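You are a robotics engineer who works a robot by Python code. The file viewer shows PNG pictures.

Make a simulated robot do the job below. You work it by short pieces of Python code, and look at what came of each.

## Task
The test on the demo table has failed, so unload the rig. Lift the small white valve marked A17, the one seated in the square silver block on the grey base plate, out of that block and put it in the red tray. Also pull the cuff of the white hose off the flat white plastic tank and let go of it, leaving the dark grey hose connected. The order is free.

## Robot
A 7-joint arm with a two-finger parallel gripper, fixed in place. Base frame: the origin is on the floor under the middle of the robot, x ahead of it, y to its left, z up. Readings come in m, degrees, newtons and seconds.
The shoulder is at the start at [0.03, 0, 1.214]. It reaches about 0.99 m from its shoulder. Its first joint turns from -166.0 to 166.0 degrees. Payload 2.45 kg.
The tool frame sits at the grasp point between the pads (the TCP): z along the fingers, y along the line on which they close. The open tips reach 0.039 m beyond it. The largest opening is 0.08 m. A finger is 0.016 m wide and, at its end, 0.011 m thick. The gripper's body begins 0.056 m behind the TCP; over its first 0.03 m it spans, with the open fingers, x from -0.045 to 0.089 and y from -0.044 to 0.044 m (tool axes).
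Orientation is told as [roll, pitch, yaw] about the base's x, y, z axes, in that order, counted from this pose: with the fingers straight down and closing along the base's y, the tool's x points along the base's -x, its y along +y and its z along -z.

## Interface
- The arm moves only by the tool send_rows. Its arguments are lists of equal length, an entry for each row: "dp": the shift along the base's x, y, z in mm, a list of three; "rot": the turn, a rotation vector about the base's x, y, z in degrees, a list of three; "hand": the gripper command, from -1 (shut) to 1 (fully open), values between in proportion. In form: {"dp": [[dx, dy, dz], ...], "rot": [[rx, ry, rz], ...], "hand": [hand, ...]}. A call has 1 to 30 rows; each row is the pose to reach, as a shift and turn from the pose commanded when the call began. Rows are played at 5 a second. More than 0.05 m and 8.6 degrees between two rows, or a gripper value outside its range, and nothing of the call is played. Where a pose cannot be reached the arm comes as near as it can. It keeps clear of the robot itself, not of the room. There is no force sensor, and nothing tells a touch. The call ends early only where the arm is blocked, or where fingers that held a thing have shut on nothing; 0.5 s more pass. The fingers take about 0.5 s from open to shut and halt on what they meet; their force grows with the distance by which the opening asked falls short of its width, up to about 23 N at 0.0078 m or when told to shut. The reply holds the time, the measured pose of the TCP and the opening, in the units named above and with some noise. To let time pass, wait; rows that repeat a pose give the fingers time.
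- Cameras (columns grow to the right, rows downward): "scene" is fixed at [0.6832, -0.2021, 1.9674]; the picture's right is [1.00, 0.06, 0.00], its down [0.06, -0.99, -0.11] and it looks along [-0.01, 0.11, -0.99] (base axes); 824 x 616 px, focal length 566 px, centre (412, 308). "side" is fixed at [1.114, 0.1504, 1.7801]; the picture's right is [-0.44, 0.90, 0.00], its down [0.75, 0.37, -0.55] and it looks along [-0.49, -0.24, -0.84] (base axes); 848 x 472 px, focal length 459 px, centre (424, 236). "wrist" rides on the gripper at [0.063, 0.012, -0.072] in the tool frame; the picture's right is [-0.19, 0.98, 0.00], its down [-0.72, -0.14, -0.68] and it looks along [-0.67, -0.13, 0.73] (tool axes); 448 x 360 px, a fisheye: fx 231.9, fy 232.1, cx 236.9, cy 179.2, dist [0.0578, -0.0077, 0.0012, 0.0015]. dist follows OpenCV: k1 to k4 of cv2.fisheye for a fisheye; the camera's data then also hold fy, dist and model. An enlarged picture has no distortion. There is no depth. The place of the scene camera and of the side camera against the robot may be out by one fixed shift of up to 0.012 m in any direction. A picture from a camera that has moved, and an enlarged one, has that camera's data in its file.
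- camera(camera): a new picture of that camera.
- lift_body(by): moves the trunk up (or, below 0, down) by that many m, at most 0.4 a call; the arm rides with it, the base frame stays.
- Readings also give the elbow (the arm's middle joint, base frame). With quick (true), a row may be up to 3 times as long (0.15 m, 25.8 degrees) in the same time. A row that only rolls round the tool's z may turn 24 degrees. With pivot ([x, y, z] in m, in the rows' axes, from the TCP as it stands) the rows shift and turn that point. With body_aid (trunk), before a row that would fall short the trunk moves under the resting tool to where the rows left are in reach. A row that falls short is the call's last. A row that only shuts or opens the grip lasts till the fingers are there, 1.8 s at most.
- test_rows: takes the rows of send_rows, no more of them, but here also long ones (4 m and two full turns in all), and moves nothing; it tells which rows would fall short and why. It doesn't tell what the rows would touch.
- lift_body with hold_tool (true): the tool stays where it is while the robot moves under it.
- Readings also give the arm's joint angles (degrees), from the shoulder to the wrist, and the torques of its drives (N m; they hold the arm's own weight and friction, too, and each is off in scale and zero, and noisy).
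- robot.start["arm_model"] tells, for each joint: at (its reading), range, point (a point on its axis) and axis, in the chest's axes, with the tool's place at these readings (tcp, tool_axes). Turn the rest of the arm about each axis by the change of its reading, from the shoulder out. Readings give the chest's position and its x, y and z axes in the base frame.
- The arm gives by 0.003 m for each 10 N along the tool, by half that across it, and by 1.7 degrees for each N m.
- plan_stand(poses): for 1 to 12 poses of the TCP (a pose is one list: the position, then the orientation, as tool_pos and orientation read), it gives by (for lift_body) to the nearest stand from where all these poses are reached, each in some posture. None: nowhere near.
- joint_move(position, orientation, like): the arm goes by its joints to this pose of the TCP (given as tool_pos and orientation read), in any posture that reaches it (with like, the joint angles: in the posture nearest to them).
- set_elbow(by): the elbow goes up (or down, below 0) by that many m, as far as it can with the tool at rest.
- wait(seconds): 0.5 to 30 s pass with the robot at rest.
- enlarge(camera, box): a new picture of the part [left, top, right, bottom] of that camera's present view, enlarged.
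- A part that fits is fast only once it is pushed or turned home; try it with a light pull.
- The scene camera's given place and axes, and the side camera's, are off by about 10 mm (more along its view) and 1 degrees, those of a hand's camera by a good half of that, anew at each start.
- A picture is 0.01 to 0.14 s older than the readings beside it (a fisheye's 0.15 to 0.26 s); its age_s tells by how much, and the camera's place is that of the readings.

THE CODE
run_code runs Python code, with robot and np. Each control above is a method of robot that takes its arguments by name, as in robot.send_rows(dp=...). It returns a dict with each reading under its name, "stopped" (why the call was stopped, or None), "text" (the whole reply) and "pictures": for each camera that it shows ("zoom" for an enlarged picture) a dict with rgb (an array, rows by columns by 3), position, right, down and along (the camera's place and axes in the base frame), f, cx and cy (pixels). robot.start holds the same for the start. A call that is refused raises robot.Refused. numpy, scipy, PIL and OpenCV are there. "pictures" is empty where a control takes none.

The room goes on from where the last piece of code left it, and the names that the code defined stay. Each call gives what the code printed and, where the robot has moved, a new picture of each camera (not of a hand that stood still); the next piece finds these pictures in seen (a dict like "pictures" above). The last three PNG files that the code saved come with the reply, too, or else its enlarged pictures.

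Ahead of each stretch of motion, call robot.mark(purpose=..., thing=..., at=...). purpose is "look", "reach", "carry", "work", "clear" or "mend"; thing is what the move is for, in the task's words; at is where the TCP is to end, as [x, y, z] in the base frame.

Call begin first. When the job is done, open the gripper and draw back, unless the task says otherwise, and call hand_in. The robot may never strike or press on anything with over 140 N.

Request:
begin()

```text
The code runs in /workdir/runs/start0.
t: 0.0
tool_pos: [0.3836, -0.3517, 1.1952]
orientation: [-0.1, 0.0, -0.1]
width: 0.0801
joint angles: [36.3, 19.5, -10.3, 106.4, 4.2, 54.5, -48.4]
joint torques: [-0.36, -17.66, -1.55, -8.44, 0.07, -0.07, 0.03]
elbow: [0.1618, -0.1072, 1.583]
trunk travel left (down, up): [-0.243, 0.297]
chest position: [0.0007, -0.0007, 1.2132]
chest axes: [[1.0, -0.0003, -0.0003], [0.0003, 1.0, 0.0001], [0.0003, -0.0001, 1.0]]
at 0 s; pictures: scene, wrist, side
```

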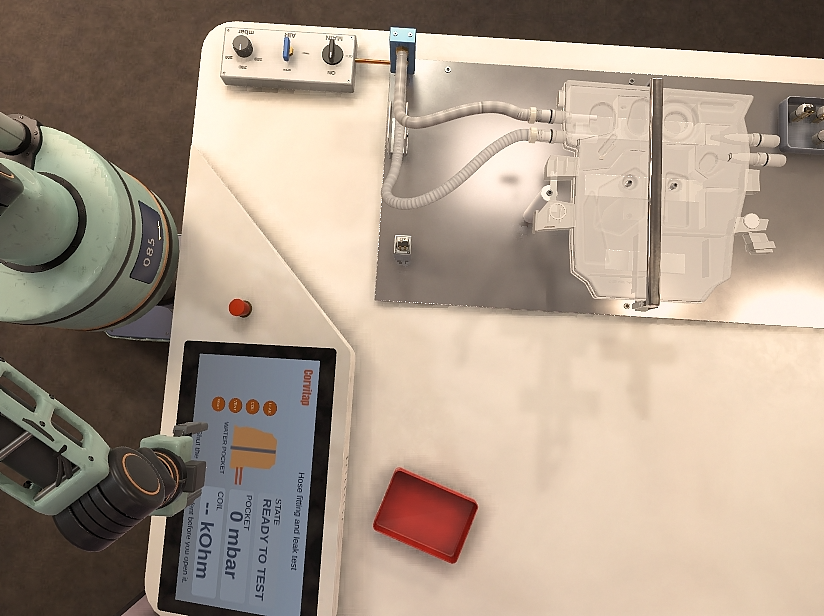

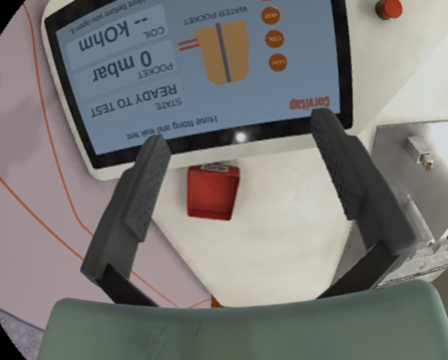

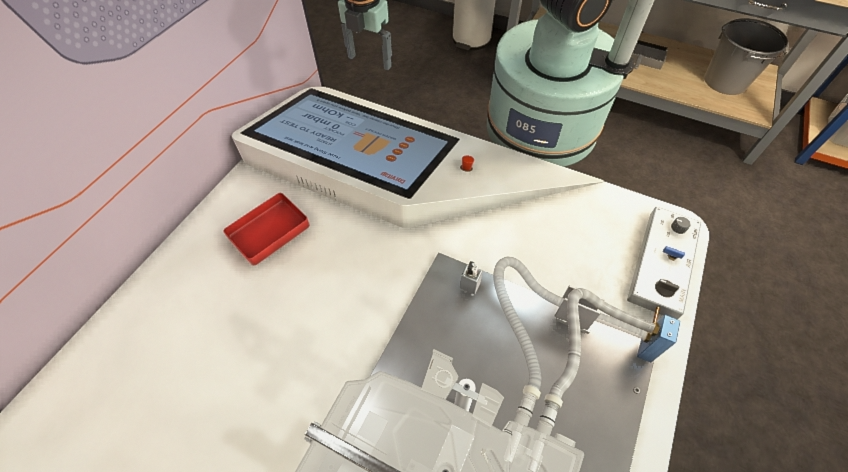

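```python
import numpy as np, cv2
from PIL import Image
print(robot.start.keys())
print(robot.start['arm_model'])
for k,p in robot.start['pictures'].items():
    print(k,{a:b for a,b in p.items() if a!='rgb'})
Z={}
def zoom(cam,box,name):
    r=robot.enlarge(camera=cam,box=box)
    p=r['pictures']['zoom']; Z[name]=p
    Image.fromarray(p['rgb']).save(name+'.png')
    print(name,p['rgb'].shape,{a:b for a,b in p.items() if a!='rgb'})
    return p
zoom('scene',[365,210,445,280],'sc_valve')
zoom('side',[435,245,515,305],'si_valve')
zoom('scene',[370,20,620,220],'sc_hose')
```

```text
dict_keys(['stopped', 'text', 't', 'tool_pos', 'orientation', 'width', 'joint angles', 'joint torques', 'elbow', 'trunk travel left (down, up)', 'chest position', 'chest axes', 'pictures', 'arm_model'])
{'at': [36.33, 19.46, -10.29, 106.38, 4.19, 54.53, -48.45], 'range': [[-164.0, 164.0], [-84.0, 118.0], [-147.0, 147.0], [2.0, 147.0], [-164.0, 164.0], [-115.0, 115.0], [-172.0, 172.0]], 'point': [[0.0297, 0.0001, -0.1728], [0.0297, 0.0001, 0.0003], [0.0623, -0.0239, 0.115], [0.1638, -0.1074, 0.3698], [0.2458, -0.1957, 0.3324], [0.3833, -0.3509, 0.1847], [0.3833, -0.3509, 0.1147]], 'axis': [[0.0003, -0.0001, -1.0], [0.5925, 0.8056, 0.0001], [0.2682, -0.1974, 0.9429], [0.7187, 0.6928, -0.0594], [0.5399, -0.6098, -0.5802], [0.7488, 0.6628, 0.0], [0.0001, -0.0001, -1.0]], 'slides': [False, False, False, False, False, False, False], 'tcp': [0.3833, -0.3509, -0.019], 'tool_axes': [[-1.0, 0.0006, -0.0001], [0.0006, 1.0, -0.0001], [0.0001, -0.0001, -1.0]]}
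scene {'position': array([ 0.6832, -0.2021,  1.9674]), 'right': array([0.9984, 0.0573, 0.    ]), 'down': array([ 0.0569, -0.9921, -0.1121]), 'along': array([-0.0064,  0.112 , -0.9937]), 'f': 565.7, 'cx': 412.0, 'cy': 308.0, 'age_s': 0.09}
wrist {'position': array([ 0.323 , -0.3386,  1.2661]), 'right': array([ 1.937e-01,  9.811e-01, -8.000e-04]), 'down': array([ 0.717 , -0.1411,  0.6827]), 'along': array([ 0.6696, -0.1328, -0.7307]), 'f': 231.9, 'cx': 236.9, 'cy': 179.2, 'fy': 232.1, 'dist': array([ 0.0578, -0.0077,  0.0012,  0.0015]), 'model': 'fisheye', 'age_s': 0.189}
side {'position': array([1.114 , 0.1504, 1.7801]), 'right': array([-0.442,  0.897,  0.   ]), 'down': array([ 0.7494,  0.3693, -0.5495]), 'along': array([-0.4929, -0.2429, -0.8355]), 'f': 458.9, 'cx': 424.0, 'cy': 236.0, 'age_s': 0.092}
sc_valve (616, 824, 3) {'position': array([ 0.6832, -0.2021,  1.9674]), 'right': array([0.9984, 0.0573, 0.    ]), 'down': array([ 0.0569, -0.9921, -0.1121]), 'along': array([-0.0064,  0.112 , -0.9937]), 'f': 4978.3, 'cx': 473.6, 'cy': 862.4, 'age_s': 0.09}
si_valve (472, 848, 3) {'position': array([1.114 , 0.1504, 1.7801]), 'right': array([-0.442,  0.897,  0.   ]), 'down': array([ 0.7494,  0.3693, -0.5495]), 'along': array([-0.4929, -0.2429, -0.8355]), 'f': 3609.8, 'cx': 22.8, 'cy': -70.8, 'age_s': 0.092}
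sc_hose (616, 824, 3) {'position': array([ 0.6832, -0.2021,  1.9674]), 'right': array([0.9984, 0.0573, 0.    ]), 'down': array([ 0.0569, -0.9921, -0.1121]), 'along': array([-0.0064,  0.112 , -0.9937]), 'f': 1742.4, 'cx': 156.4, 'cy': 887.0, 'age_s': 0.09}
at 0 s; pictures: sc_valve.png, si_valve.png, sc_hose.png
```

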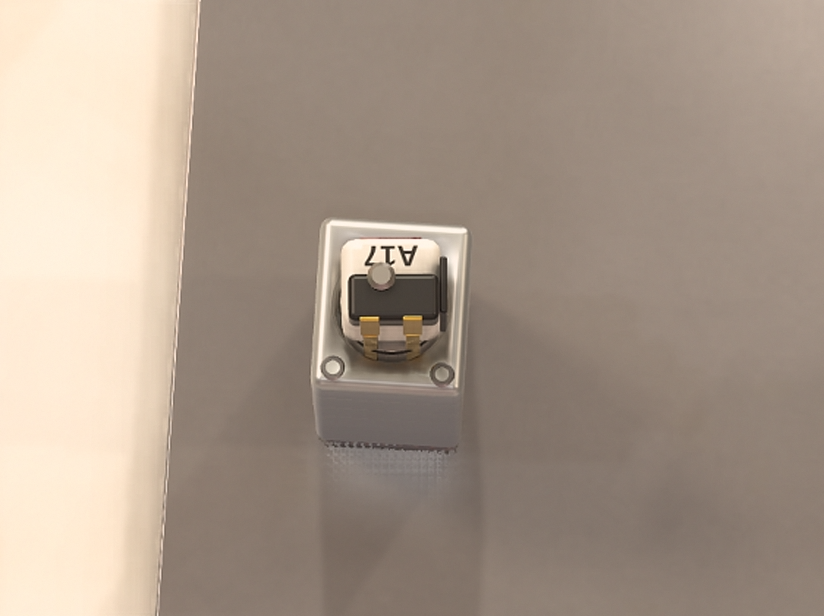

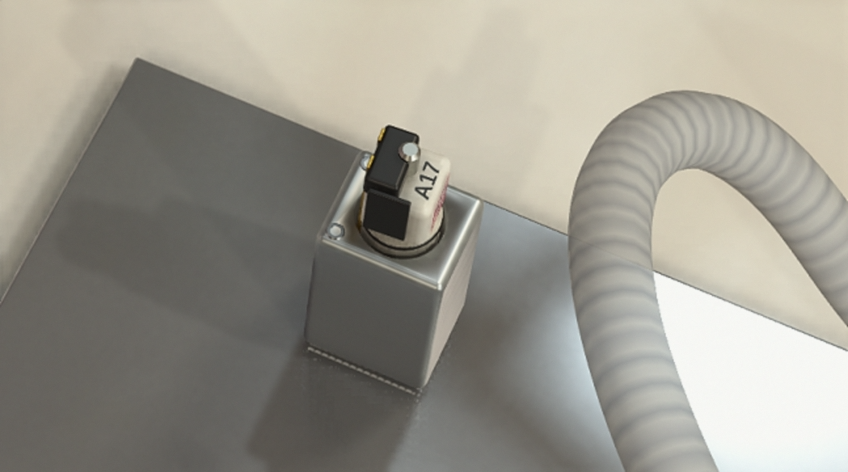

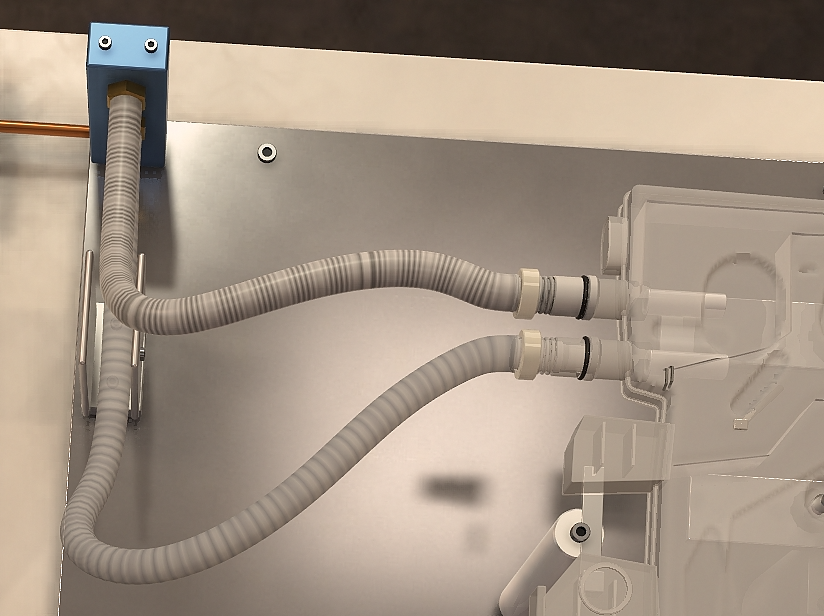

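```python
zoom('scene',[505,85,595,160],'sc_cuff')
zoom('side',[480,365,600,455],'si_cuff')
zoom('side',[470,240,700,450],'si_hose')
```

```text
sc_cuff (616, 824, 3) {'position': array([ 0.6832, -0.2021,  1.9674]), 'right': array([0.9984, 0.0573, 0.    ]), 'down': array([ 0.0569, -0.9921, -0.1121]), 'along': array([-0.0064,  0.112 , -0.9937]), 'f': 4646.4, 'cx': -721.4, 'cy': 1831.6, 'age_s': 0.09}
si_cuff (472, 848, 3) {'position': array([1.114 , 0.1504, 1.7801]), 'right': array([-0.442,  0.897,  0.   ]), 'down': array([ 0.7494,  0.3693, -0.5495]), 'along': array([-0.4929, -0.2429, -0.8355]), 'f': 2406.6, 'cx': -184.4, 'cy': -676.5, 'age_s': 0.092}
si_hose (472, 848, 3) {'position': array([1.114 , 0.1504, 1.7801]), 'right': array([-0.442,  0.897,  0.   ]), 'down': array([ 0.7494,  0.3693, -0.5495]), 'along': array([-0.4929, -0.2429, -0.8355]), 'f': 1031.4, 'cx': 62.1, 'cy': -9.0, 'age_s': 0.092}
at 0 s; pictures: sc_cuff.png, si_cuff.png, si_hose.png
```

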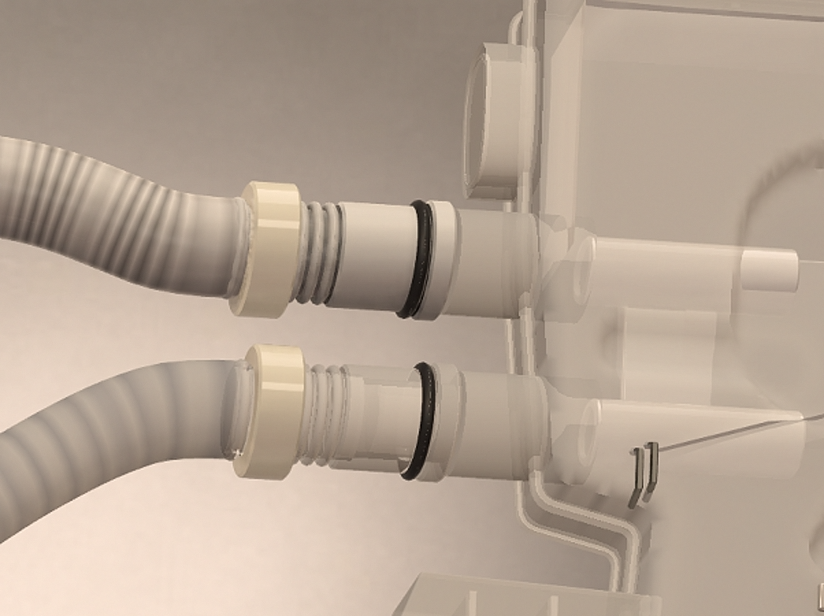

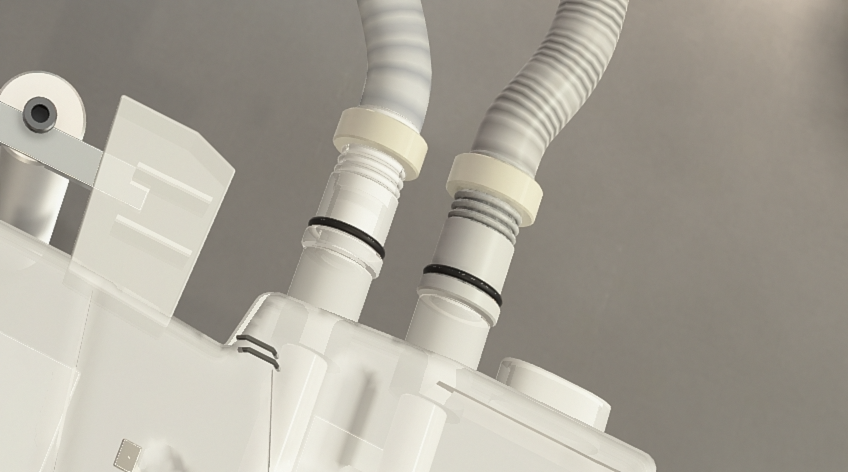

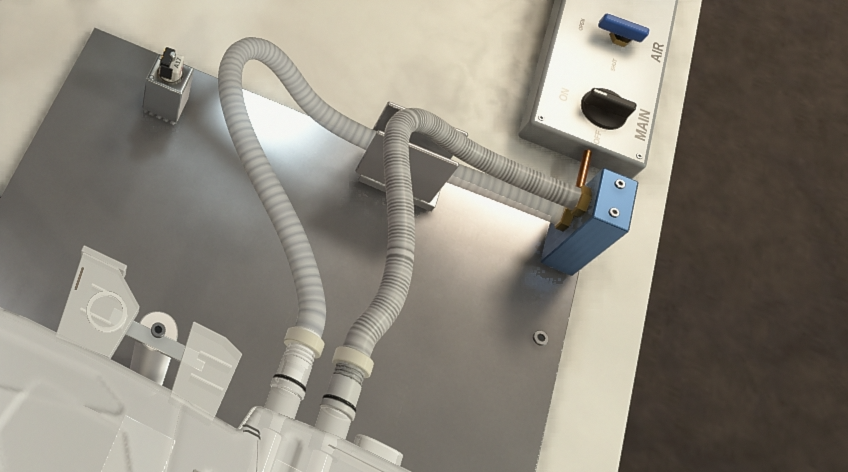

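```python
zoom('side',[235,80,465,205],'si_screen')
zoom('wrist',[40,0,360,180],'wr_screen')
zoom('scene',[210,15,430,110],'sc_box')
```

```text
si_screen (472, 848, 3) {'position': array([1.114 , 0.1504, 1.7801]), 'right': array([-0.442,  0.897,  0.   ]), 'down': array([ 0.7494,  0.3693, -0.5495]), 'along': array([-0.4929, -0.2429, -0.8355]), 'f': 1691.9, 'cx': 696.8, 'cy': 580.7, 'age_s': 0.092}
wr_screen (448, 448, 3) {'position': array([ 0.323 , -0.3386,  1.2661]), 'right': array([ 1.937e-01,  9.811e-01, -8.000e-04]), 'down': array([ 0.717 , -0.1411,  0.6827]), 'along': array([ 0.6696, -0.1328, -0.7307]), 'f': 213.4, 'cx': 295.9, 'cy': 358.0, 'age_s': 0.189}
sc_box (616, 824, 3) {'position': array([ 0.6832, -0.2021,  1.9674]), 'right': array([0.9984, 0.0573, 0.    ]), 'down': array([ 0.0569, -0.9921, -0.1121]), 'along': array([-0.0064,  0.112 , -0.9937]), 'f': 2118.9, 'cx': 756.6, 'cy': 1153.6, 'age_s': 0.09}
at 0 s; pictures: si_screen.png, wr_screen.png, sc_box.png
```

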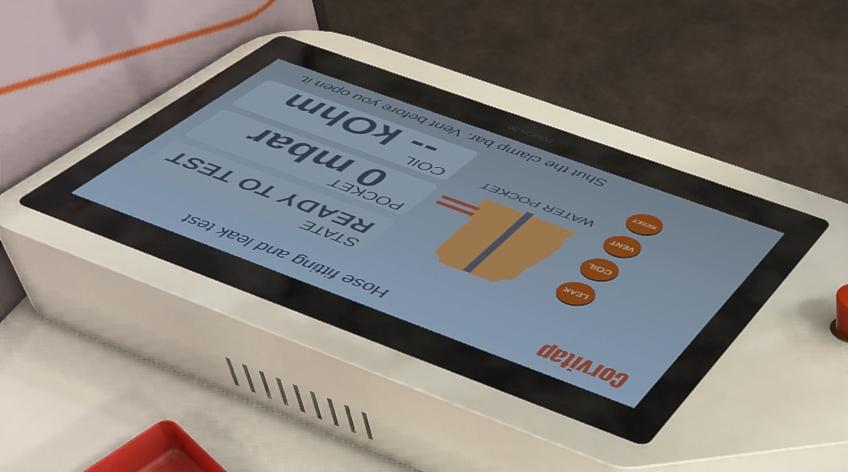

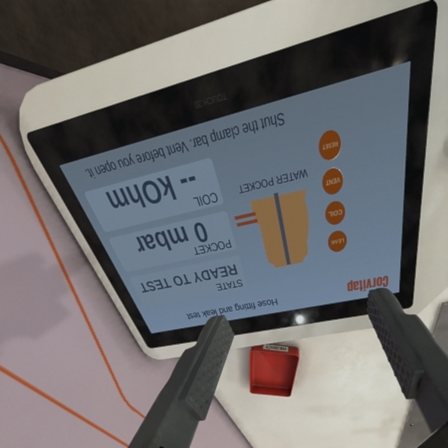

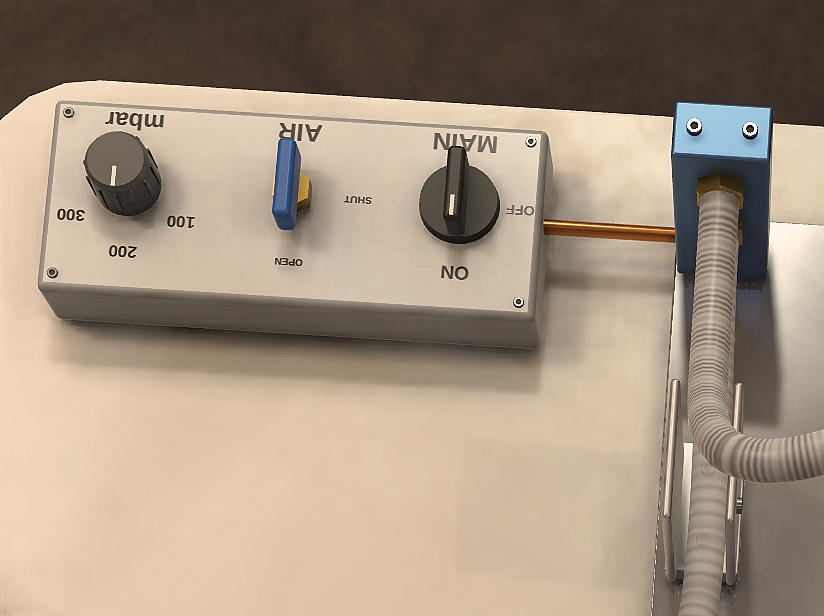

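```python
for k,p in robot.start['pictures'].items(): Z[k+'0']=p
def ray(p,u,v):
    if isinstance(p,str): p=Z[p]
    if p.get('model')=='fisheye':
        K=np.array([[p['f'],0,p['cx']],[0,p['fy'],p['cy']],[0,0,1]])
        x,y=cv2.fisheye.undistortPoints(np.array([[[u,v]]],float),K,np.array(p['dist']))[0,0]
    else:
        x=(u-p['cx'])/p['f'];y=(v-p['cy'])/p['f']
    d=x*np.array(p['right'])+y*np.array(p['down'])+np.array(p['along'])
    return np.array(p['position']),d/np.linalg.norm(d)
def tri(*obs):
    A=np.zeros((3,3));b=np.zeros(3);R=[ray(*o) for o in obs]
    for o,d in R:
        M=np.eye(3)-np.outer(d,d);A+=M;b+=M@o
    X=np.linalg.solve(A,b)
    return X.round(4),[round(float(np.linalg.norm(np.cross(X-o,d)))*1000,1) for o,d in R]
def onz(p,u,v,z):
    o,d=ray(p,u,v);return (o+d*(z-o[2])/d[2]).round(4)
def proj(p,X):
    if isinstance(p,str): p=Z[p]
    d=np.array(X)-p['position'];c=np.array([d@p['right'],d@p['down'],d@p['along']])
    if p.get('model')=='fisheye':
        K=np.array([[p['f'],0,p['cx']],[0,p['fy'],p['cy']],[0,0,1]])
        return cv2.fisheye.projectPoints(c.reshape(1,1,3),np.zeros(3),np.zeros(3),K,np.array(p['dist']))[0][0,0]
    return np.array([p['cx']+p['f']*c[0]/c[2],p['cy']+p['f']*c[1]/c[2]])
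print('pin',tri(('sc_valve',380,274),('si_valve',409,150)))
print('screw1',tri(('sc_valve',442,373),('si_valve',336,231)))
print('screw2',tri(('sc_valve',332,367),('si_valve',366,161)))
print('blk top +x+y',tri(('sc_valve',468,228),('si_valve',442,288)))
print('blk top -x+y',tri(('sc_valve',323,219),('si_valve',484,200)))
print('blk top +x-y',tri(('sc_valve',461,390),('si_valve',316,239)))
print('blk bot +x-y',tri(('sc_valve',457,449),('si_valve',306,346)))
print('A17 1',tri(('sc_valve',391,255),('si_valve',428,180)))
print('plate corner',tri(('scene0',375.5,301),('si_valve',138,58)))
print('white collar',tri(('sc_cuff',272,412),('si_cuff',381,143)))
print('white oring',tri(('sc_cuff',416,421),('si_cuff',346,241)))
print('grey collar',tri(('sc_cuff',268,250),('si_cuff',495,188)))
print('grey oring',tri(('sc_cuff',411,260),('si_cuff',462,289)))
print('post screw',tri(('sc_hose',581,532),('si_cuff',39,113)))
print('plate screw',tri(('sc_hose',267,152),('si_hose',541,338)))
print('blue screw',tri(('sc_hose',151,44),('si_hose',614,212)),tri(('sc_hose',105,42),('si_hose',620,184)))
zoom('scene',[360,455,495,575],'sc_tray')
zoom('side',[210,180,325,275],'si_tray')
zoom('wrist',[385,120,448,190],'wr_valve0')
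```

```text
pin (array([0.6499, 0.0326, 0.9628]), [1.1, 1.1])
screw1 (array([0.663 , 0.0199, 0.9301]), [1.4, 1.4])
screw2 (array([0.64  , 0.0192, 0.9312]), [0.9, 0.9])
blk top +x+y (array([0.6666, 0.0517, 0.9303]), [1.6, 1.6])
blk top -x+y (array([0.6359, 0.0518, 0.9288]), [1.1, 1.1])
blk top +x-y (array([0.6674, 0.0163, 0.93  ]), [1.2, 1.2])
blk bot +x-y (array([0.666 , 0.0168, 0.8648]), [1.7, 1.7])
A17 1 (array([0.6514, 0.0391, 0.9543]), [1.5, 1.5])
plate corner (array([ 0.6024, -0.0663,  0.8664]), [2.4, 2.4])
white collar (array([0.8664, 0.2164, 1.0337]), [2.8, 2.8])
white oring (array([0.8973, 0.2168, 1.0314]), [2.5, 2.5])
grey collar (array([0.8643, 0.2513, 1.0349]), [2.7, 2.7])
grey oring (array([0.8951, 0.2519, 1.0318]), [2.4, 2.4])
post screw (array([0.9009, 0.1195, 1.0227]), [2.8, 2.8])
plate screw (array([0.7208, 0.4126, 0.8795]), [0.7, 0.7])
blue screw (array([0.6448, 0.4112, 0.9939]), [0.0, 0.0]) (array([0.6173, 0.4117, 0.9925]), [0.0, 0.0])
sc_tray (616, 824, 3) {'position': array([ 0.6832, -0.2021,  1.9674]), 'right': array([0.9984, 0.0573, 0.    ]), 'down': array([ 0.0569, -0.9921, -0.1121]), 'along': array([-0.0064,  0.112 , -0.9937]), 'f': 2904.0, 'cx': 332.4, 'cy': -754.6, 'age_s': 0.09}
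si_tray (472, 848, 3) {'position': array([1.114 , 0.1504, 1.7801]), 'right': array([-0.442,  0.897,  0.   ]), 'down': array([ 0.7494,  0.3693, -0.5495]), 'along': array([-0.4929, -0.2429, -0.8355]), 'f': 2279.9, 'cx': 1201.6, 'cy': 278.2, 'age_s': 0.092}
wr_valve0 (448, 448, 3) {'position': array([ 0.323 , -0.3386,  1.2661]), 'right': array([ 1.937e-01,  9.811e-01, -8.000e-04]), 'down': array([ 0.717 , -0.1411,  0.6827]), 'along': array([ 0.6696, -0.1328, -0.7307]), 'f': 885.2, 'cx': -639.5, 'cy': 349.1, 'age_s': 0.189}
at 0 s; pictures: sc_tray.png, si_tray.png, wr_valve0.png
```

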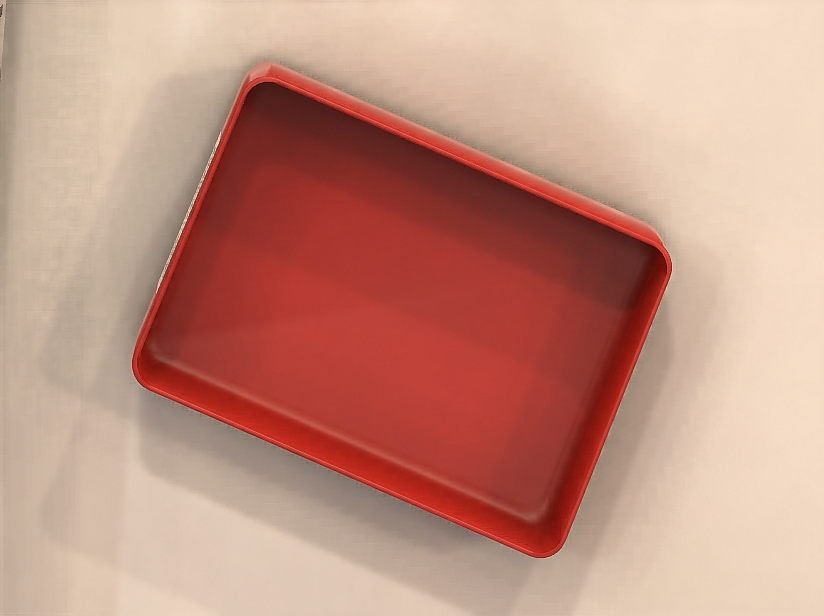

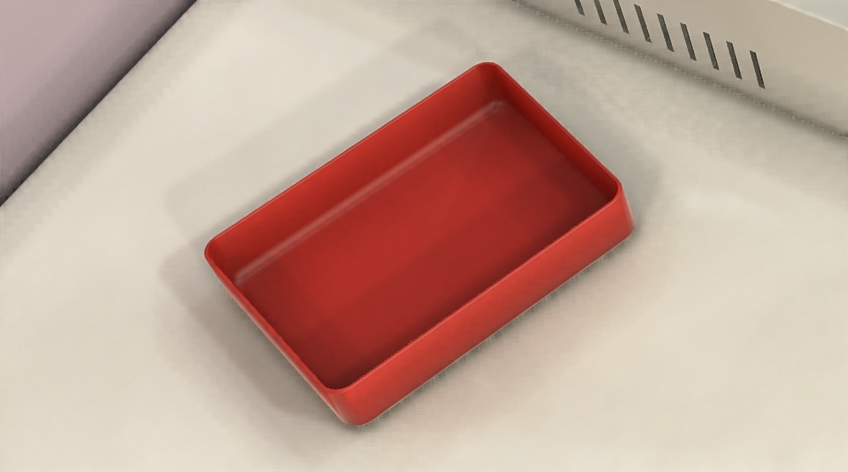

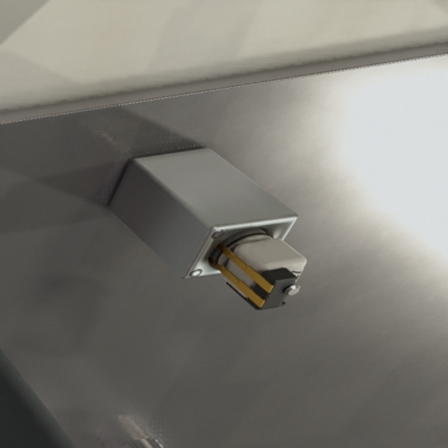

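```python
print('pin',tri(('sc_valve',380,274),('si_valve',409,150),('wr_valve0',294,289)),proj('wr_valve0',[0.6499, 0.0326, 0.9628]))
for a,b in [((258,80),(620,187)),((668,255),(338,391)),((552,555),(207,250)),((136,375),(487,63))]:
    print(tri(('sc_tray',*a),('si_tray',*b)))
zoom('side',[325,0,415,80],'si_fing')
zoom('scene',[140,410,230,510],'sc_fing')
zoom('scene',[160,335,360,616],'sc_screen')
for s in (1,-1):
    X=np.array([0.3836,-0.3517+s*0.0455,1.1952-0.039])
    print(proj('si_fing',X),proj('sc_fing',X),proj('wrist0',X))
```

```text
pin (array([0.6501, 0.0306, 0.957 ]), [2.4, 4.3, 5.9]) [328.35396954 292.41559983]
(array([ 0.6656, -0.3843,  0.8884]), [1.8, 1.8])
(array([ 0.8163, -0.4373,  0.8852]), [2.6, 2.6])
(array([ 0.78  , -0.5444,  0.8816]), [2.5, 2.5])
(array([ 0.6279, -0.4914,  0.8823]), [1.7, 1.7])
si_fing (472, 848, 3) {'position': array([1.114 , 0.1504, 1.7801]), 'right': array([-0.442,  0.897,  0.   ]), 'down': array([ 0.7494,  0.3693, -0.5495]), 'along': array([-0.4929, -0.2429, -0.8355]), 'f': 2707.4, 'cx': 742.6, 'cy': 1392.4, 'age_s': 0.092}
sc_fing (616, 824, 3) {'position': array([ 0.6832, -0.2021,  1.9674]), 'right': array([0.9984, 0.0573, 0.    ]), 'down': array([ 0.0569, -0.9921, -0.1121]), 'along': array([-0.0064,  0.112 , -0.9937]), 'f': 3484.8, 'cx': 1810.3, 'cy': -628.3, 'age_s': 0.09}
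sc_screen (616, 824, 3) {'position': array([ 0.6832, -0.2021,  1.9674]), 'right': array([0.9984, 0.0573, 0.    ]), 'down': array([ 0.0569, -0.9921, -0.1121]), 'along': array([-0.0064,  0.112 , -0.9937]), 'f': 1240.2, 'cx': 745.2, 'cy': -59.2, 'age_s': 0.09}
[505.92977589 374.17919814] [475.25222999 146.974053  ] [318.58802692 111.43282002]
[293.20499732 306.66524069] [434.83072021 557.21489796] [157.93700139 138.85909971]
at 0 s; pictures: si_fing.png, sc_fing.png, sc_screen.png
```

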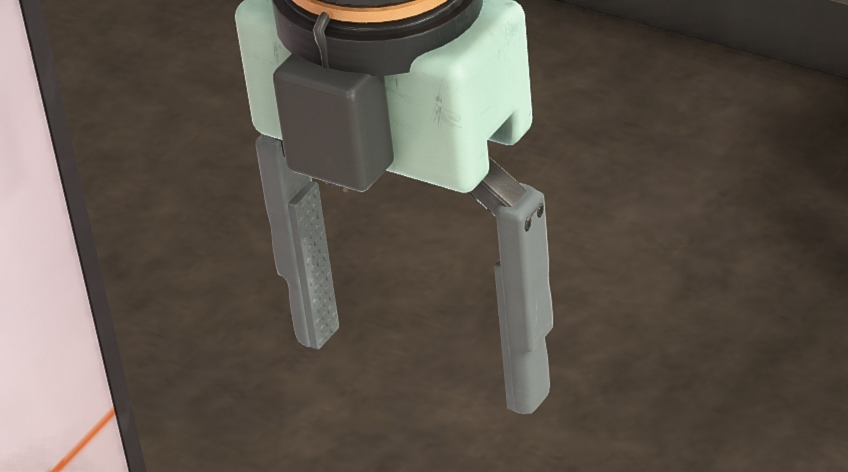

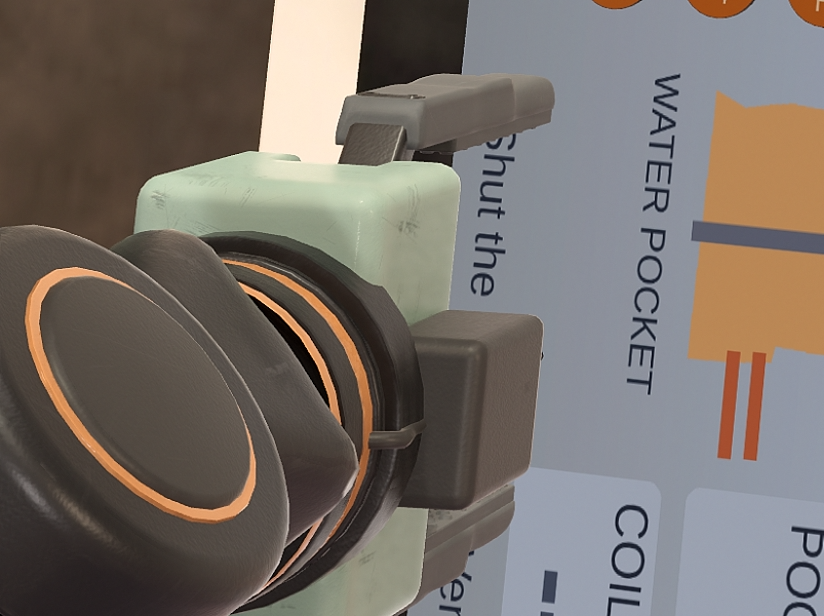

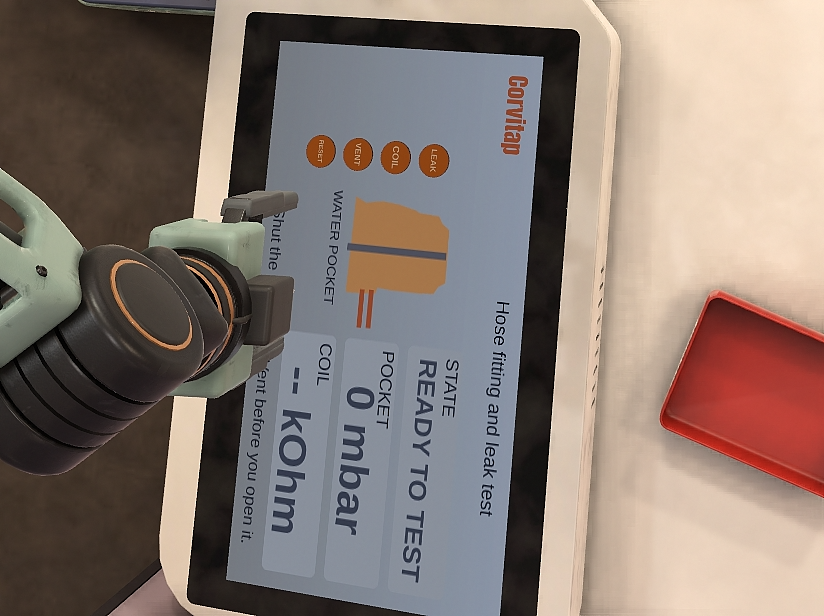

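```python
zoom('wrist',[240,0,360,140],'wr_a')
zoom('wrist',[130,115,260,235],'wr_b')
zoom('wrist',[40,0,200,170],'wr_c')
```

```text
wr_a (448, 448, 3) {'position': array([ 0.323 , -0.3386,  1.2661]), 'right': array([ 1.937e-01,  9.811e-01, -8.000e-04]), 'down': array([ 0.717 , -0.1411,  0.6827]), 'along': array([ 0.6696, -0.1328, -0.7307]), 'f': 518.4, 'cx': 35.9, 'cy': 536.1, 'age_s': 0.189}
wr_b (448, 448, 3) {'position': array([ 0.323 , -0.3386,  1.2661]), 'right': array([ 1.937e-01,  9.811e-01, -8.000e-04]), 'down': array([ 0.717 , -0.1411,  0.6827]), 'along': array([ 0.6696, -0.1328, -0.7307]), 'f': 742.1, 'cx': 372.2, 'cy': 238.9, 'age_s': 0.189}
wr_c (448, 448, 3) {'position': array([ 0.323 , -0.3386,  1.2661]), 'right': array([ 1.937e-01,  9.811e-01, -8.000e-04]), 'down': array([ 0.717 , -0.1411,  0.6827]), 'along': array([ 0.6696, -0.1328, -0.7307]), 'f': 365.1, 'cx': 506.3, 'cy': 461.3, 'age_s': 0.189}
at 0 s; pictures: wr_a.png, wr_b.png, wr_c.png
```

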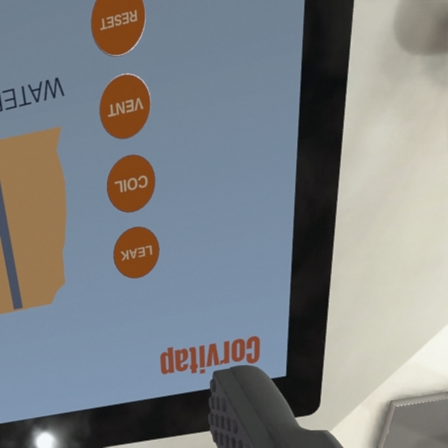

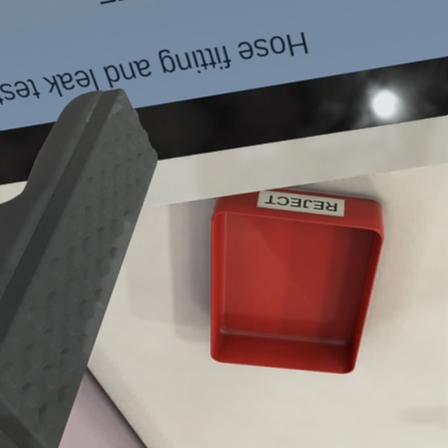

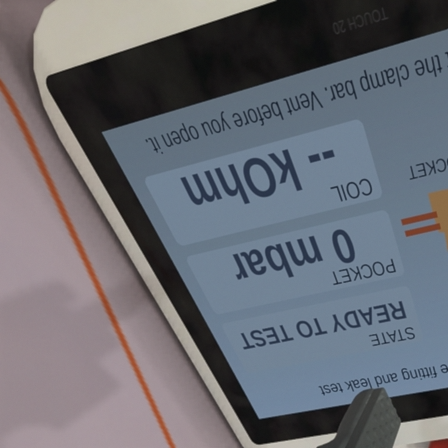

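```python
from scipy.spatial.transform import Rotation as Rot
from scipy.optimize import least_squares
R0=np.diag([-1.,1,-1])
def toolR(o): return Rot.from_euler('xyz',o,degrees=True).as_matrix()@R0
def camid(n): return {'sc':0,'si':1,'wr':2}[n[:2]]
CAL=np.zeros((3,6))
def fix(n,cal=None):
    cal=CAL if cal is None else cal
    p=dict(Z[n]);c=cal[camid(n)]
    M=np.array([p['right'],p['down'],p['along']]).T
    p['position']=p['position']+M@c[:3]
    M=M@Rot.from_rotvec(c[3:]).as_matrix()
    p['right'],p['down'],p['along']=M.T
    return p
OBS={
'pin':[('sc_valve',380,274),('si_valve',409,150),('wr_valve0',295,290)],
'screw1':[('sc_valve',442,373),('si_valve',336,231),('wr_valve0',196,272)],
'screw2':[('sc_valve',332,367),('si_valve',366,161),('wr_valve0',217,234)],
'bpp':[('sc_valve',468,228),('si_valve',442,288)],
'bmp':[('sc_valve',323,219),('si_valve',484,200),('wr_valve0',298,215)],
'bpm':[('sc_valve',461,390),('si_valve',316,239),('wr_valve0',186,277)],
'bbot':[('sc_valve',457,449),('si_valve',306,346),('wr_valve0',109,204)],
'plate':[('scene0',375.5,301),('si_valve',138,58),('wr_a',392,402)],
'wcollar':[('sc_cuff',272,412),('si_cuff',381,143)],
'gcollar':[('sc_cuff',268,250),('si_cuff',495,188)],
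'post':[('sc_hose',581,532),('si_cuff',39,113)],
'pscrew':[('sc_hose',267,152),('si_hose',541,338)],
'blue1':[('sc_hose',151,44),('si_hose',614,212)],
'blue2':[('sc_hose',105,42),('si_hose',620,184)],
'leak':[('sc_screen',434,160),('si_screen',575,293.5),('wr_a',136,252.5)],
'coil':[('sc_screen',395.5,157),('si_screen',599,269.5),('wr_a',131,183.5)],
'vent':[('sc_screen',358,154),('si_screen',622,246),('wr_a',125,106.5)],
'reset':[('sc_screen',320.5,151),('si_screen',644,224),('wr_screen',329,144.5)],
'd1':[('sc_screen',280,41),('si_screen',783,233),('wr_screen',409,61)],
'd2':[('sc_screen',543,57),('si_screen',634,408),('wr_a',286,375)],
'd3':[('sc_screen',227,580),('si_screen',279,59),('wr_c',102,131.5)],
'd4':[('si_screen',72,192),('wr_c',259,418)],
't1':[('sc_tray',258,80),('si_tray',620,187),('wr_b',381,233)],
't2':[('sc_tray',668,255),('si_tray',338,391),('wr_b',351,372)],
't3':[('sc_tray',552,555),('si_tray',207,250),('wr_b',213,359)],
't4':[('sc_tray',136,375),('si_tray',487,63),('wr_b',214,213)],
'box1':[('sc_box',518.5,302),('si_hose',541,119)],
'box2':[('sc_box',531,141.5),('si_hose',640,156.5)],
}
P0=np.array(robot.start['tool_pos']);T0=toolR(robot.start['orientation'])
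KNOWN=[(P0+T0@[0,.0455,.039],('si_fing',528,402),.001),(P0+T0@[0,-.0455,.039],('si_fing',318,336),.001),(P0+T0@[-.008,.0455,.039],('sc_fing',553,101),.001),
 (P0+T0@[0,-.040,.039],('wr_b',141,123),.001)]
def ctri(*obs): return tri(*[(fix(n),u,v) for n,u,v in obs])
def nrm(n,u,v):
    o,d=ray(n,u,v);p=Z[n];M=np.array([p['right'],p['down'],p['along']]).T
    return o,M,np.linalg.solve(M,d)
LEVEL=[('plate','bbot',0,.001),('t1','t2',0,.001),('t2','t3',0,.001),('t3','t4',0,.001),('t4','t1',0,.001),('pscrew','plate',.003,.002)]
def BA():
    global CAL,PTS
    names=list(OBS);X0=np.array([ctri(*OBS[k])[0] for k in names])
    pre=[(i,camid(o[0]),*nrm(*o),max(1.2/Z[o[0]]['f'],0.0015 if o[0][:2]=='wr' else 0.0005)) for i,k in enumerate(names) for o in OBS[k]]
    prk=[(X,camid(o[0]),*nrm(*o),s) for X,o,s in KNOWN]
    sig=np.array([[.009,.009,.013]+[.012]*3]*2+[[.003,.003,.005]+[.007]*3])
    def res(x):
        cal=x[:18].reshape(3,6);X=x[18:].reshape(-1,3);Rs=Rot.from_rotvec(cal[:,3:]).as_matrix()
        r=[(cal/sig).ravel()]
        for i,c,o,M,d,s in pre:
            v=X[i]-(o+M@cal[c,:3]);r.append(np.cross(v/np.linalg.norm(v),M@Rs[c]@d)/s)
        for Xk,c,o,M,d,s in prk:
            v=Xk-(o+M@cal[c,:3]);r.append(np.cross(v,M@Rs[c]@d)/s)
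        r.append([(X[names.index(a),2]-X[names.index(b),2]-dz)/s for a,b,dz,s in LEVEL])
        return np.concatenate(r)
    s=least_squares(res,np.r_[CAL.ravel(),X0.ravel()],loss='soft_l1',f_scale=2,x_scale=0.01)
    CAL=s.x[:18].reshape(3,6);PTS=dict(zip(names,s.x[18:].reshape(-1,3)))
    sd=np.sqrt(np.diag(np.linalg.inv(s.jac.T@s.jac)))[18:].reshape(-1,3)
    print('cost',s.cost);print((CAL[:,:3]*1000).round(1),np.degrees(CAL[:,3:]).round(2))
    for i,k in enumerate(names): print(k,PTS[k].round(4),(sd[i]*1000).round(1),ctri(*OBS[k])[1])
    for X,o,sg in KNOWN: print(o,proj(fix(o[0]),X).round(1))
BA()
```

```text
cost 17.18296782027911
[[-12.1   2.8  -6.5]
 [ -8.1   2.5  -9.9]
 [  0.3  -4.2  -0.1]] [[-0.47  0.3  -0.13]
 [ 0.42 -0.12  0.44]
 [-0.03 -0.06 -0.54]]
pin [0.6441 0.0224 0.9531] [3.1 3.3 2.8] [0.2, 0.4, 0.2]
screw1 [0.6577 0.0091 0.9199] [3.1 3.3 2.9] [0.2, 0.1, 0.2]
screw2 [0.6341 0.0083 0.9207] [3.  3.3 2.9] [0.6, 0.3, 0.4]
bpp [0.6612 0.0416 0.9192] [3.3 3.6 3.1] [0.2, 0.2]
bmp [0.6302 0.0417 0.9186] [3.1 3.5 3. ] [0.4, 0.2, 0.5]
bpm [0.6618 0.0056 0.9193] [3.2 3.3 2.9] [0.3, 0.7, 0.8]
bbot [0.6612 0.0058 0.8552] [3.3 3.4 3.3] [0.9, 0.4, 1.0]
plate [ 0.5941 -0.079   0.855 ] [2.8 2.8 3.3] [1.9, 1.7, 0.8]
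wcollar [0.8647 0.2116 1.0176] [4.9 5.1 3.3] [0.3, 0.3]
gcollar [0.8625 0.2477 1.0178] [5.  5.3 3.4] [0.3, 0.3]
post [0.9002 0.1116 1.0093] [4.9 4.5 3.3] [0.2, 0.2]
pscrew [0.7158 0.412  0.8577] [5.1 6.8 3.8] [0.2, 0.2]
blue1 [0.6371 0.4122 0.9736] [4.6 6.5 4.2] [0.3, 0.3]
blue2 [0.609  0.4126 0.9725] [4.5 6.5 4.2] [0.0, 0.0]
leak [ 0.4195 -0.2969  0.9116] [1.4 1.4 2.6] [0.4, 0.2, 0.2]
coil [ 0.3848 -0.2968  0.9033] [1.4 1.4 2.7] [0.3, 0.2, 0.1]
vent [ 0.3501 -0.2967  0.8953] [1.5 1.4 2.9] [0.1, 0.1, 0.2]
reset [ 0.3146 -0.297   0.8859] [2.  1.6 3.4] [0.3, 0.2, 0.4]
d1 [ 0.2659 -0.2047  0.8726] [2.4 2.  3.6] [0.6, 0.2, 0.8]
d2 [ 0.5081 -0.2044  0.9315] [1.8 1.8 2.5] [0.5, 0.3, 0.3]
d3 [ 0.2658 -0.6577  0.8752] [2.7 3.4 4.1] [0.8, 0.6, 0.2]
d4 [ 0.5069 -0.6582  0.9343] [2.3 3.2 3.1] [0.3, 0.3]
t1 [ 0.6613 -0.4004  0.8861] [2.6 2.  2.9] [0.3, 0.5, 0.6]
t2 [ 0.8142 -0.4536  0.8853] [3.7 2.7 3. ] [0.3, 0.2, 0.3]
t3 [ 0.7774 -0.561   0.8849] [3.5 3.  3. ] [0.3, 0.4, 0.6]
t4 [ 0.6239 -0.5072  0.8853] [2.4 2.2 2.9] [0.4, 0.2, 0.5]
box1 [0.5149 0.3624 0.8814] [4.2 6.1 4.6] [0.2, 0.2]
box2 [0.5152 0.4541 0.8823] [4.6 6.9 4.8] [0.2, 0.2]
('si_fing', 528, 402) [528.2 401.9]
('si_fing', 318, 336) [317.5 336.5]
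('sc_fing', 553, 101) [553.4  99.4]
('wr_b', 141, 123) [138.5 120.8]
at 0 s; pictures: none, as the robot has not moved
```

```python
f=fix('sc_valve')
for n,(u,v,z) in dict(wl=(341,290,.943),wr=(440,260,.943),yoke=(447,285,.943),wtop=(390,238,.943),term=(390,336,.943),ringl=(334,310,.921),ringr=(452,310,.921),ringb=(392,362,.921)).items(): print(n,onz(f,u,v,z))
print('A17',ctri(('sc_valve',391,255),('si_valve',428,180)))
f=fix('sc_cuff')
for n,(u,v) in dict(col_t=(277,345),col_b=(268,479),col_l=(246,412),col_r=(299,412),body_t=(380,366),body_b=(375,472),oring=(416,421),end=(450,422),tank=(540,427)).items(): print(n,onz(f,u,v,1.0176))
print('tab',ctri(('sc_hose',584,416),('si_cuff',235,170)),ctri(('sc_hose',563,493),('si_cuff',122,95)),ctri(('sc_hose',674,424),('si_cuff',167,325)))
print('hose apex',ctri(('sc_hose',105,560),('si_hose',250,48)))
print(robot.plan_stand(poses=[[.646,.024,.97,0,0,90],[.646,.024,1.06,0,0,90],[.72,-.48,.94,0,0,70],[.72,-.48,.92,0,45,70],[.88,.19,1.04,40,0,0],[.88,.14,1.1,40,0,0],[.82,.19,1.04,40,0,0]]))
zoom('scene',[385,228,421,266],'sc_valve2');zoom('side',[452,256,492,298],'si_valve2');zoom('wrist',[402,135,440,175],'wr_valve1')
```

```text
wl [0.6356 0.0209 0.943 ]
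wr [0.6561 0.0286 0.943 ]
yoke [0.6578 0.0233 0.943 ]
wtop [0.6452 0.0327 0.943 ]
term [0.6465 0.0117 0.943 ]
ringl [0.6336 0.0213 0.921 ]
ringr [0.659  0.0229 0.921 ]
ringb [0.6468 0.0107 0.921 ]
A17 (array([0.6456, 0.0289, 0.944 ]), [0.1, 0.1])
col_t [0.8654 0.2262 1.0176]
col_b [0.8646 0.1964 1.0176]
col_l [0.8593 0.2109 1.0176]
col_r [0.8706 0.2116 1.0176]
body_t [0.8876 0.2229 1.0176]
body_b [0.8874 0.1993 1.0176]
oring [0.8957 0.2112 1.0176]
end [0.903  0.2114 1.0176]
tank [0.9223 0.2115 1.0176]
tab (array([0.8952, 0.1732, 1.0273]), [0.1, 0.1]) (array([0.8866, 0.1324, 1.0172]), [1.2, 1.2]) (array([0.946 , 0.1711, 1.0278]), [0.3, 0.3])
hose apex (array([0.629 , 0.0867, 0.9875]), [1.2, 1.2])
{'stopped': None, 'text': 'by: None', 'by': None, 'pictures': {}}
sc_valve2 (616, 824, 3) {'position': array([ 0.6832, -0.2021,  1.9674]), 'right': array([0.9984, 0.0573, 0.    ]), 'down': array([ 0.0569, -0.9921, -0.1121]), 'along': array([-0.0064,  0.112 , -0.9937]), 'f': 9051.5, 'cx': 556.0, 'cy': 1284.0, 'age_s': 0.09}
si_valve2 (472, 848, 3) {'position': array([1.114 , 0.1504, 1.7801]), 'right': array([-0.442,  0.897,  0.   ]), 'down': array([ 0.7494,  0.3693, -0.5495]), 'along': array([-0.4929, -0.2429, -0.8355]), 'f': 5156.9, 'cx': -115.4, 'cy': -224.8, 'age_s': 0.092}
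wr_valve1 (448, 448, 3) {'position': array([ 0.323 , -0.3386,  1.2661]), 'right': array([ 1.937e-01,  9.811e-01, -8.000e-04]), 'down': array([ 0.717 , -0.1411,  0.6827]), 'along': array([ 0.6696, -0.1328, -0.7307]), 'f': 1453.3, 'cx': -1208.6, 'cy': 418.9, 'age_s': 0.189}
at 0 s; pictures: scene, wrist, side, sc_valve2.png, si_valve2.png, wr_valve1.png
```

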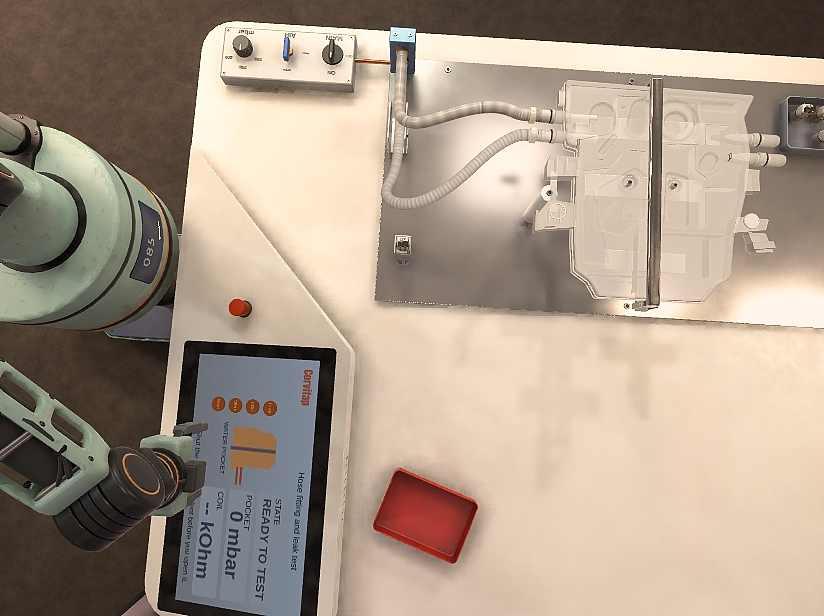

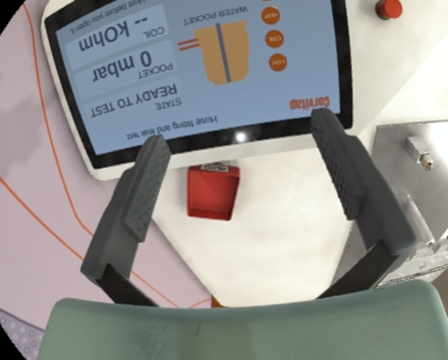

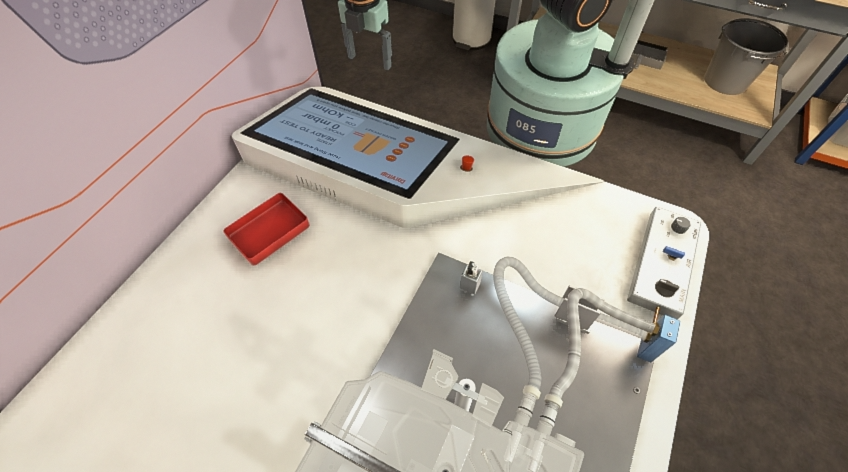

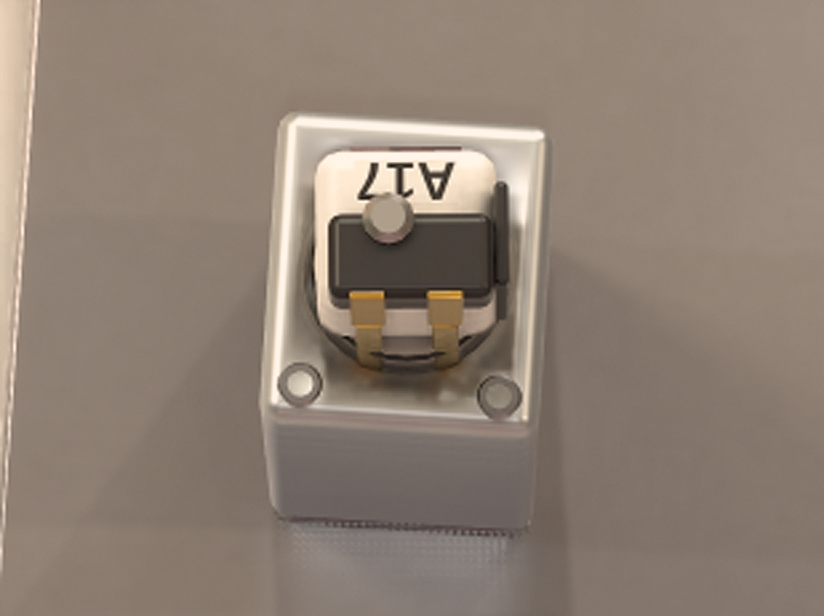

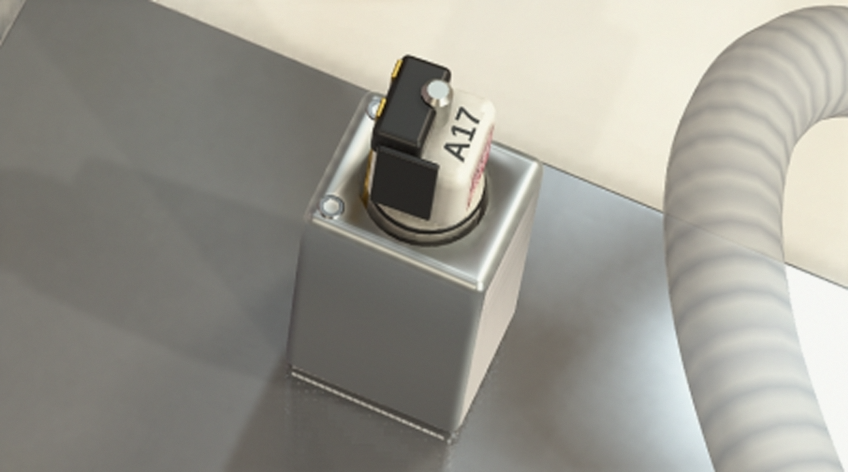

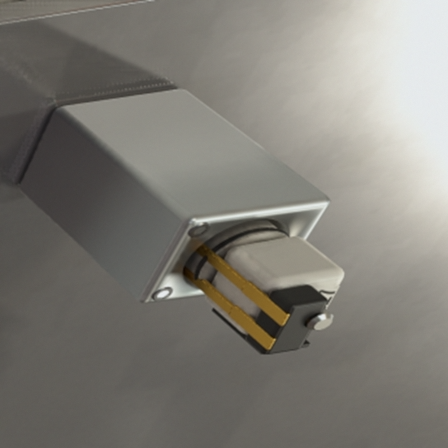

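```python
AM=robot.start['arm_model']
def fk(q,chest=np.array([0.0007,-0.0007,1.2132])):
    R=np.eye(3);t=np.zeros(3);pts=[]
    for i in range(7):
        p=np.array(AM['point'][i]);a=np.array(AM['axis'][i]);a=a/np.linalg.norm(a)
        pts.append(R@p+t+chest)
        Ri=Rot.from_rotvec(a*np.radians(q[i]-AM['at'][i])).as_matrix()
        t=R@(p-Ri@p)+t;R=R@Ri
    return R@AM['tcp']+t+chest,R@np.array(AM['tool_axes']).T,pts
lo,hi=np.array(AM['range']).T
def ik(P,T,q0):
    def r(q):
        p,R,_=fk(q);return np.r_[(p-P)*1000,Rot.from_matrix(R@T.T).as_rotvec()*300,(q-q0)*0.01]
    s=least_squares(r,np.clip(q0,lo+.1,hi-.1),bounds=(lo,hi));return s.x,np.linalg.norm(s.fun[:6])
def eul(T): return Rot.from_matrix(T@R0.T).as_euler('xyz',degrees=True)
def Rx(a): return Rot.from_euler('x',a,degrees=True).as_matrix()
def Ry(a): return Rot.from_euler('y',a,degrees=True).as_matrix()
def Rz(a): return Rot.from_euler('z',a,degrees=True).as_matrix()
q0=np.array(AM['at'])
for yaw in (87,-93):
    print('valve',yaw,*[np.round(x,1) for x in ik(np.array([.646,.024,.97]),toolR([0,0,yaw]),q0)])
C=np.array([.884,.2113,1.0176])
for roll in (35,45):
  for lean in (20,25,30):
    for yaw,j7 in ((0,0),(180,-150),(180,150)):
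        T=Rx(roll)@Ry(-lean)@Rz(yaw)@R0;P=C-T[:,2]*.04
        q=q0.copy();q[6]=j7;q[0]=0
        q,e=ik(P,T,q);print(roll,lean,yaw,P.round(3),eul(T).round(1),q.round(0),round(e,1), robot.plan_stand(poses=[[*P,*eul(T)]])['by'])
for p in [[.72,-.48,.94,0,0,70],[.72,-.48,.92,0,45,70],[.68,-.46,.92,0,-45,-20],[.68,-.46,.92,0,45,160],[.68,-.46,.92,-45,0,70]]:
    print(p,robot.plan_stand(poses=[p])['by'])
```

```text
valve 87 [  5.   52.4  10.9  87.8 -13.2  41.1 -75.3] 0.0
valve -93 [-20.1  55.3 -27.2  87.8  32.3  44.9  72.7] 0.0
35 20 0 [0.87  0.19  1.048] [ 36.7 -16.3 -11.8] [-3. 77. 12. 29. 25. 52. -2.] 0.0 None
35 20 180 [0.87  0.19  1.048] [-36.7  16.3 168.2] [   4.   80.   43.   29.  -11.   51. -172.] 0.0 None
35 20 180 [0.87  0.19  1.048] [-36.7  16.3 168.2] [ -9.  77. -12.  30.  51.  56. 172.] 0.0 None
35 25 0 [0.867 0.191 1.047] [ 37.7 -20.3 -15. ] [-2. 71. 14. 43. 26. 40. -6.] 0.0 None
35 25 180 [0.867 0.191 1.047] [-37.7  20.3 165. ] [   6.   75.   39.   43.   -6.   38. -172.] 0.0 None
35 25 180 [0.867 0.191 1.047] [-37.7  20.3 165. ] [ -3.  71.  10.  43.  32.  41. 172.] 0.0 None
35 30 0 [0.864 0.191 1.046] [ 39.  -24.2 -18.3] [ 0. 68. 18. 51. 26. 30. -8.] 0.0 0.0
35 30 180 [0.864 0.191 1.046] [-39.   24.2 161.7] [   7.   72.   36.   51.   -4.   28. -172.] 0.0 0.0
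35 30 180 [0.864 0.191 1.046] [-39.   24.2 161.7] [ -2.  68.  12.  51.  35.  31. 168.] 0.0 0.0
45 20 0 [0.87  0.185 1.044] [ 46.8 -14.  -14.4] [ 1. 78. 18. 31. 32. 51. -8.] 0.0 None
45 20 180 [0.87  0.185 1.044] [-46.8  14.  165.6] [  10.   86.   65.   31.  -24.   51. -172.] 0.0 None
45 20 180 [0.87  0.185 1.044] [-46.8  14.  165.6] [  0.  78.  15.  31.  36.  52. 171.] 0.0 None
45 25 0 [0.867 0.186 1.043] [ 47.8 -17.4 -18.2] [  3.  74.  22.  44.  33.  40. -13.] 0.0 None
45 25 180 [0.867 0.186 1.043] [-47.8  17.4 161.8] [  13.   81.   57.   44.  -16.   38. -172.] 0.0 None
45 25 180 [0.867 0.186 1.043] [-47.8  17.4 161.8] [  2.  73.  17.  44.  39.  41. 165.] 0.0 None
45 30 0 [0.864 0.187 1.042] [ 49.1 -20.7 -22.2] [  6.  71.  27.  52.  32.  29. -16.] 0.0 0.0
45 30 180 [0.864 0.187 1.042] [-49.1  20.7 157.8] [  15.   78.   53.   52.  -12.   27. -172.] 0.0 0.0
45 30 180 [0.864 0.187 1.042] [-49.1  20.7 157.8] [  4.  70.  21.  52.  42.  31. 159.] 0.0 0.0
[0.72, -0.48, 0.94, 0, 0, 70] None
[0.72, -0.48, 0.92, 0, 45, 70] None
[0.68, -0.46, 0.92, 0, -45, -20] -0.1
[0.68, -0.46, 0.92, 0, 45, 160] -0.1
[0.68, -0.46, 0.92, -45, 0, 70] -0.1
at 0 s; pictures: scene, wrist, side
```

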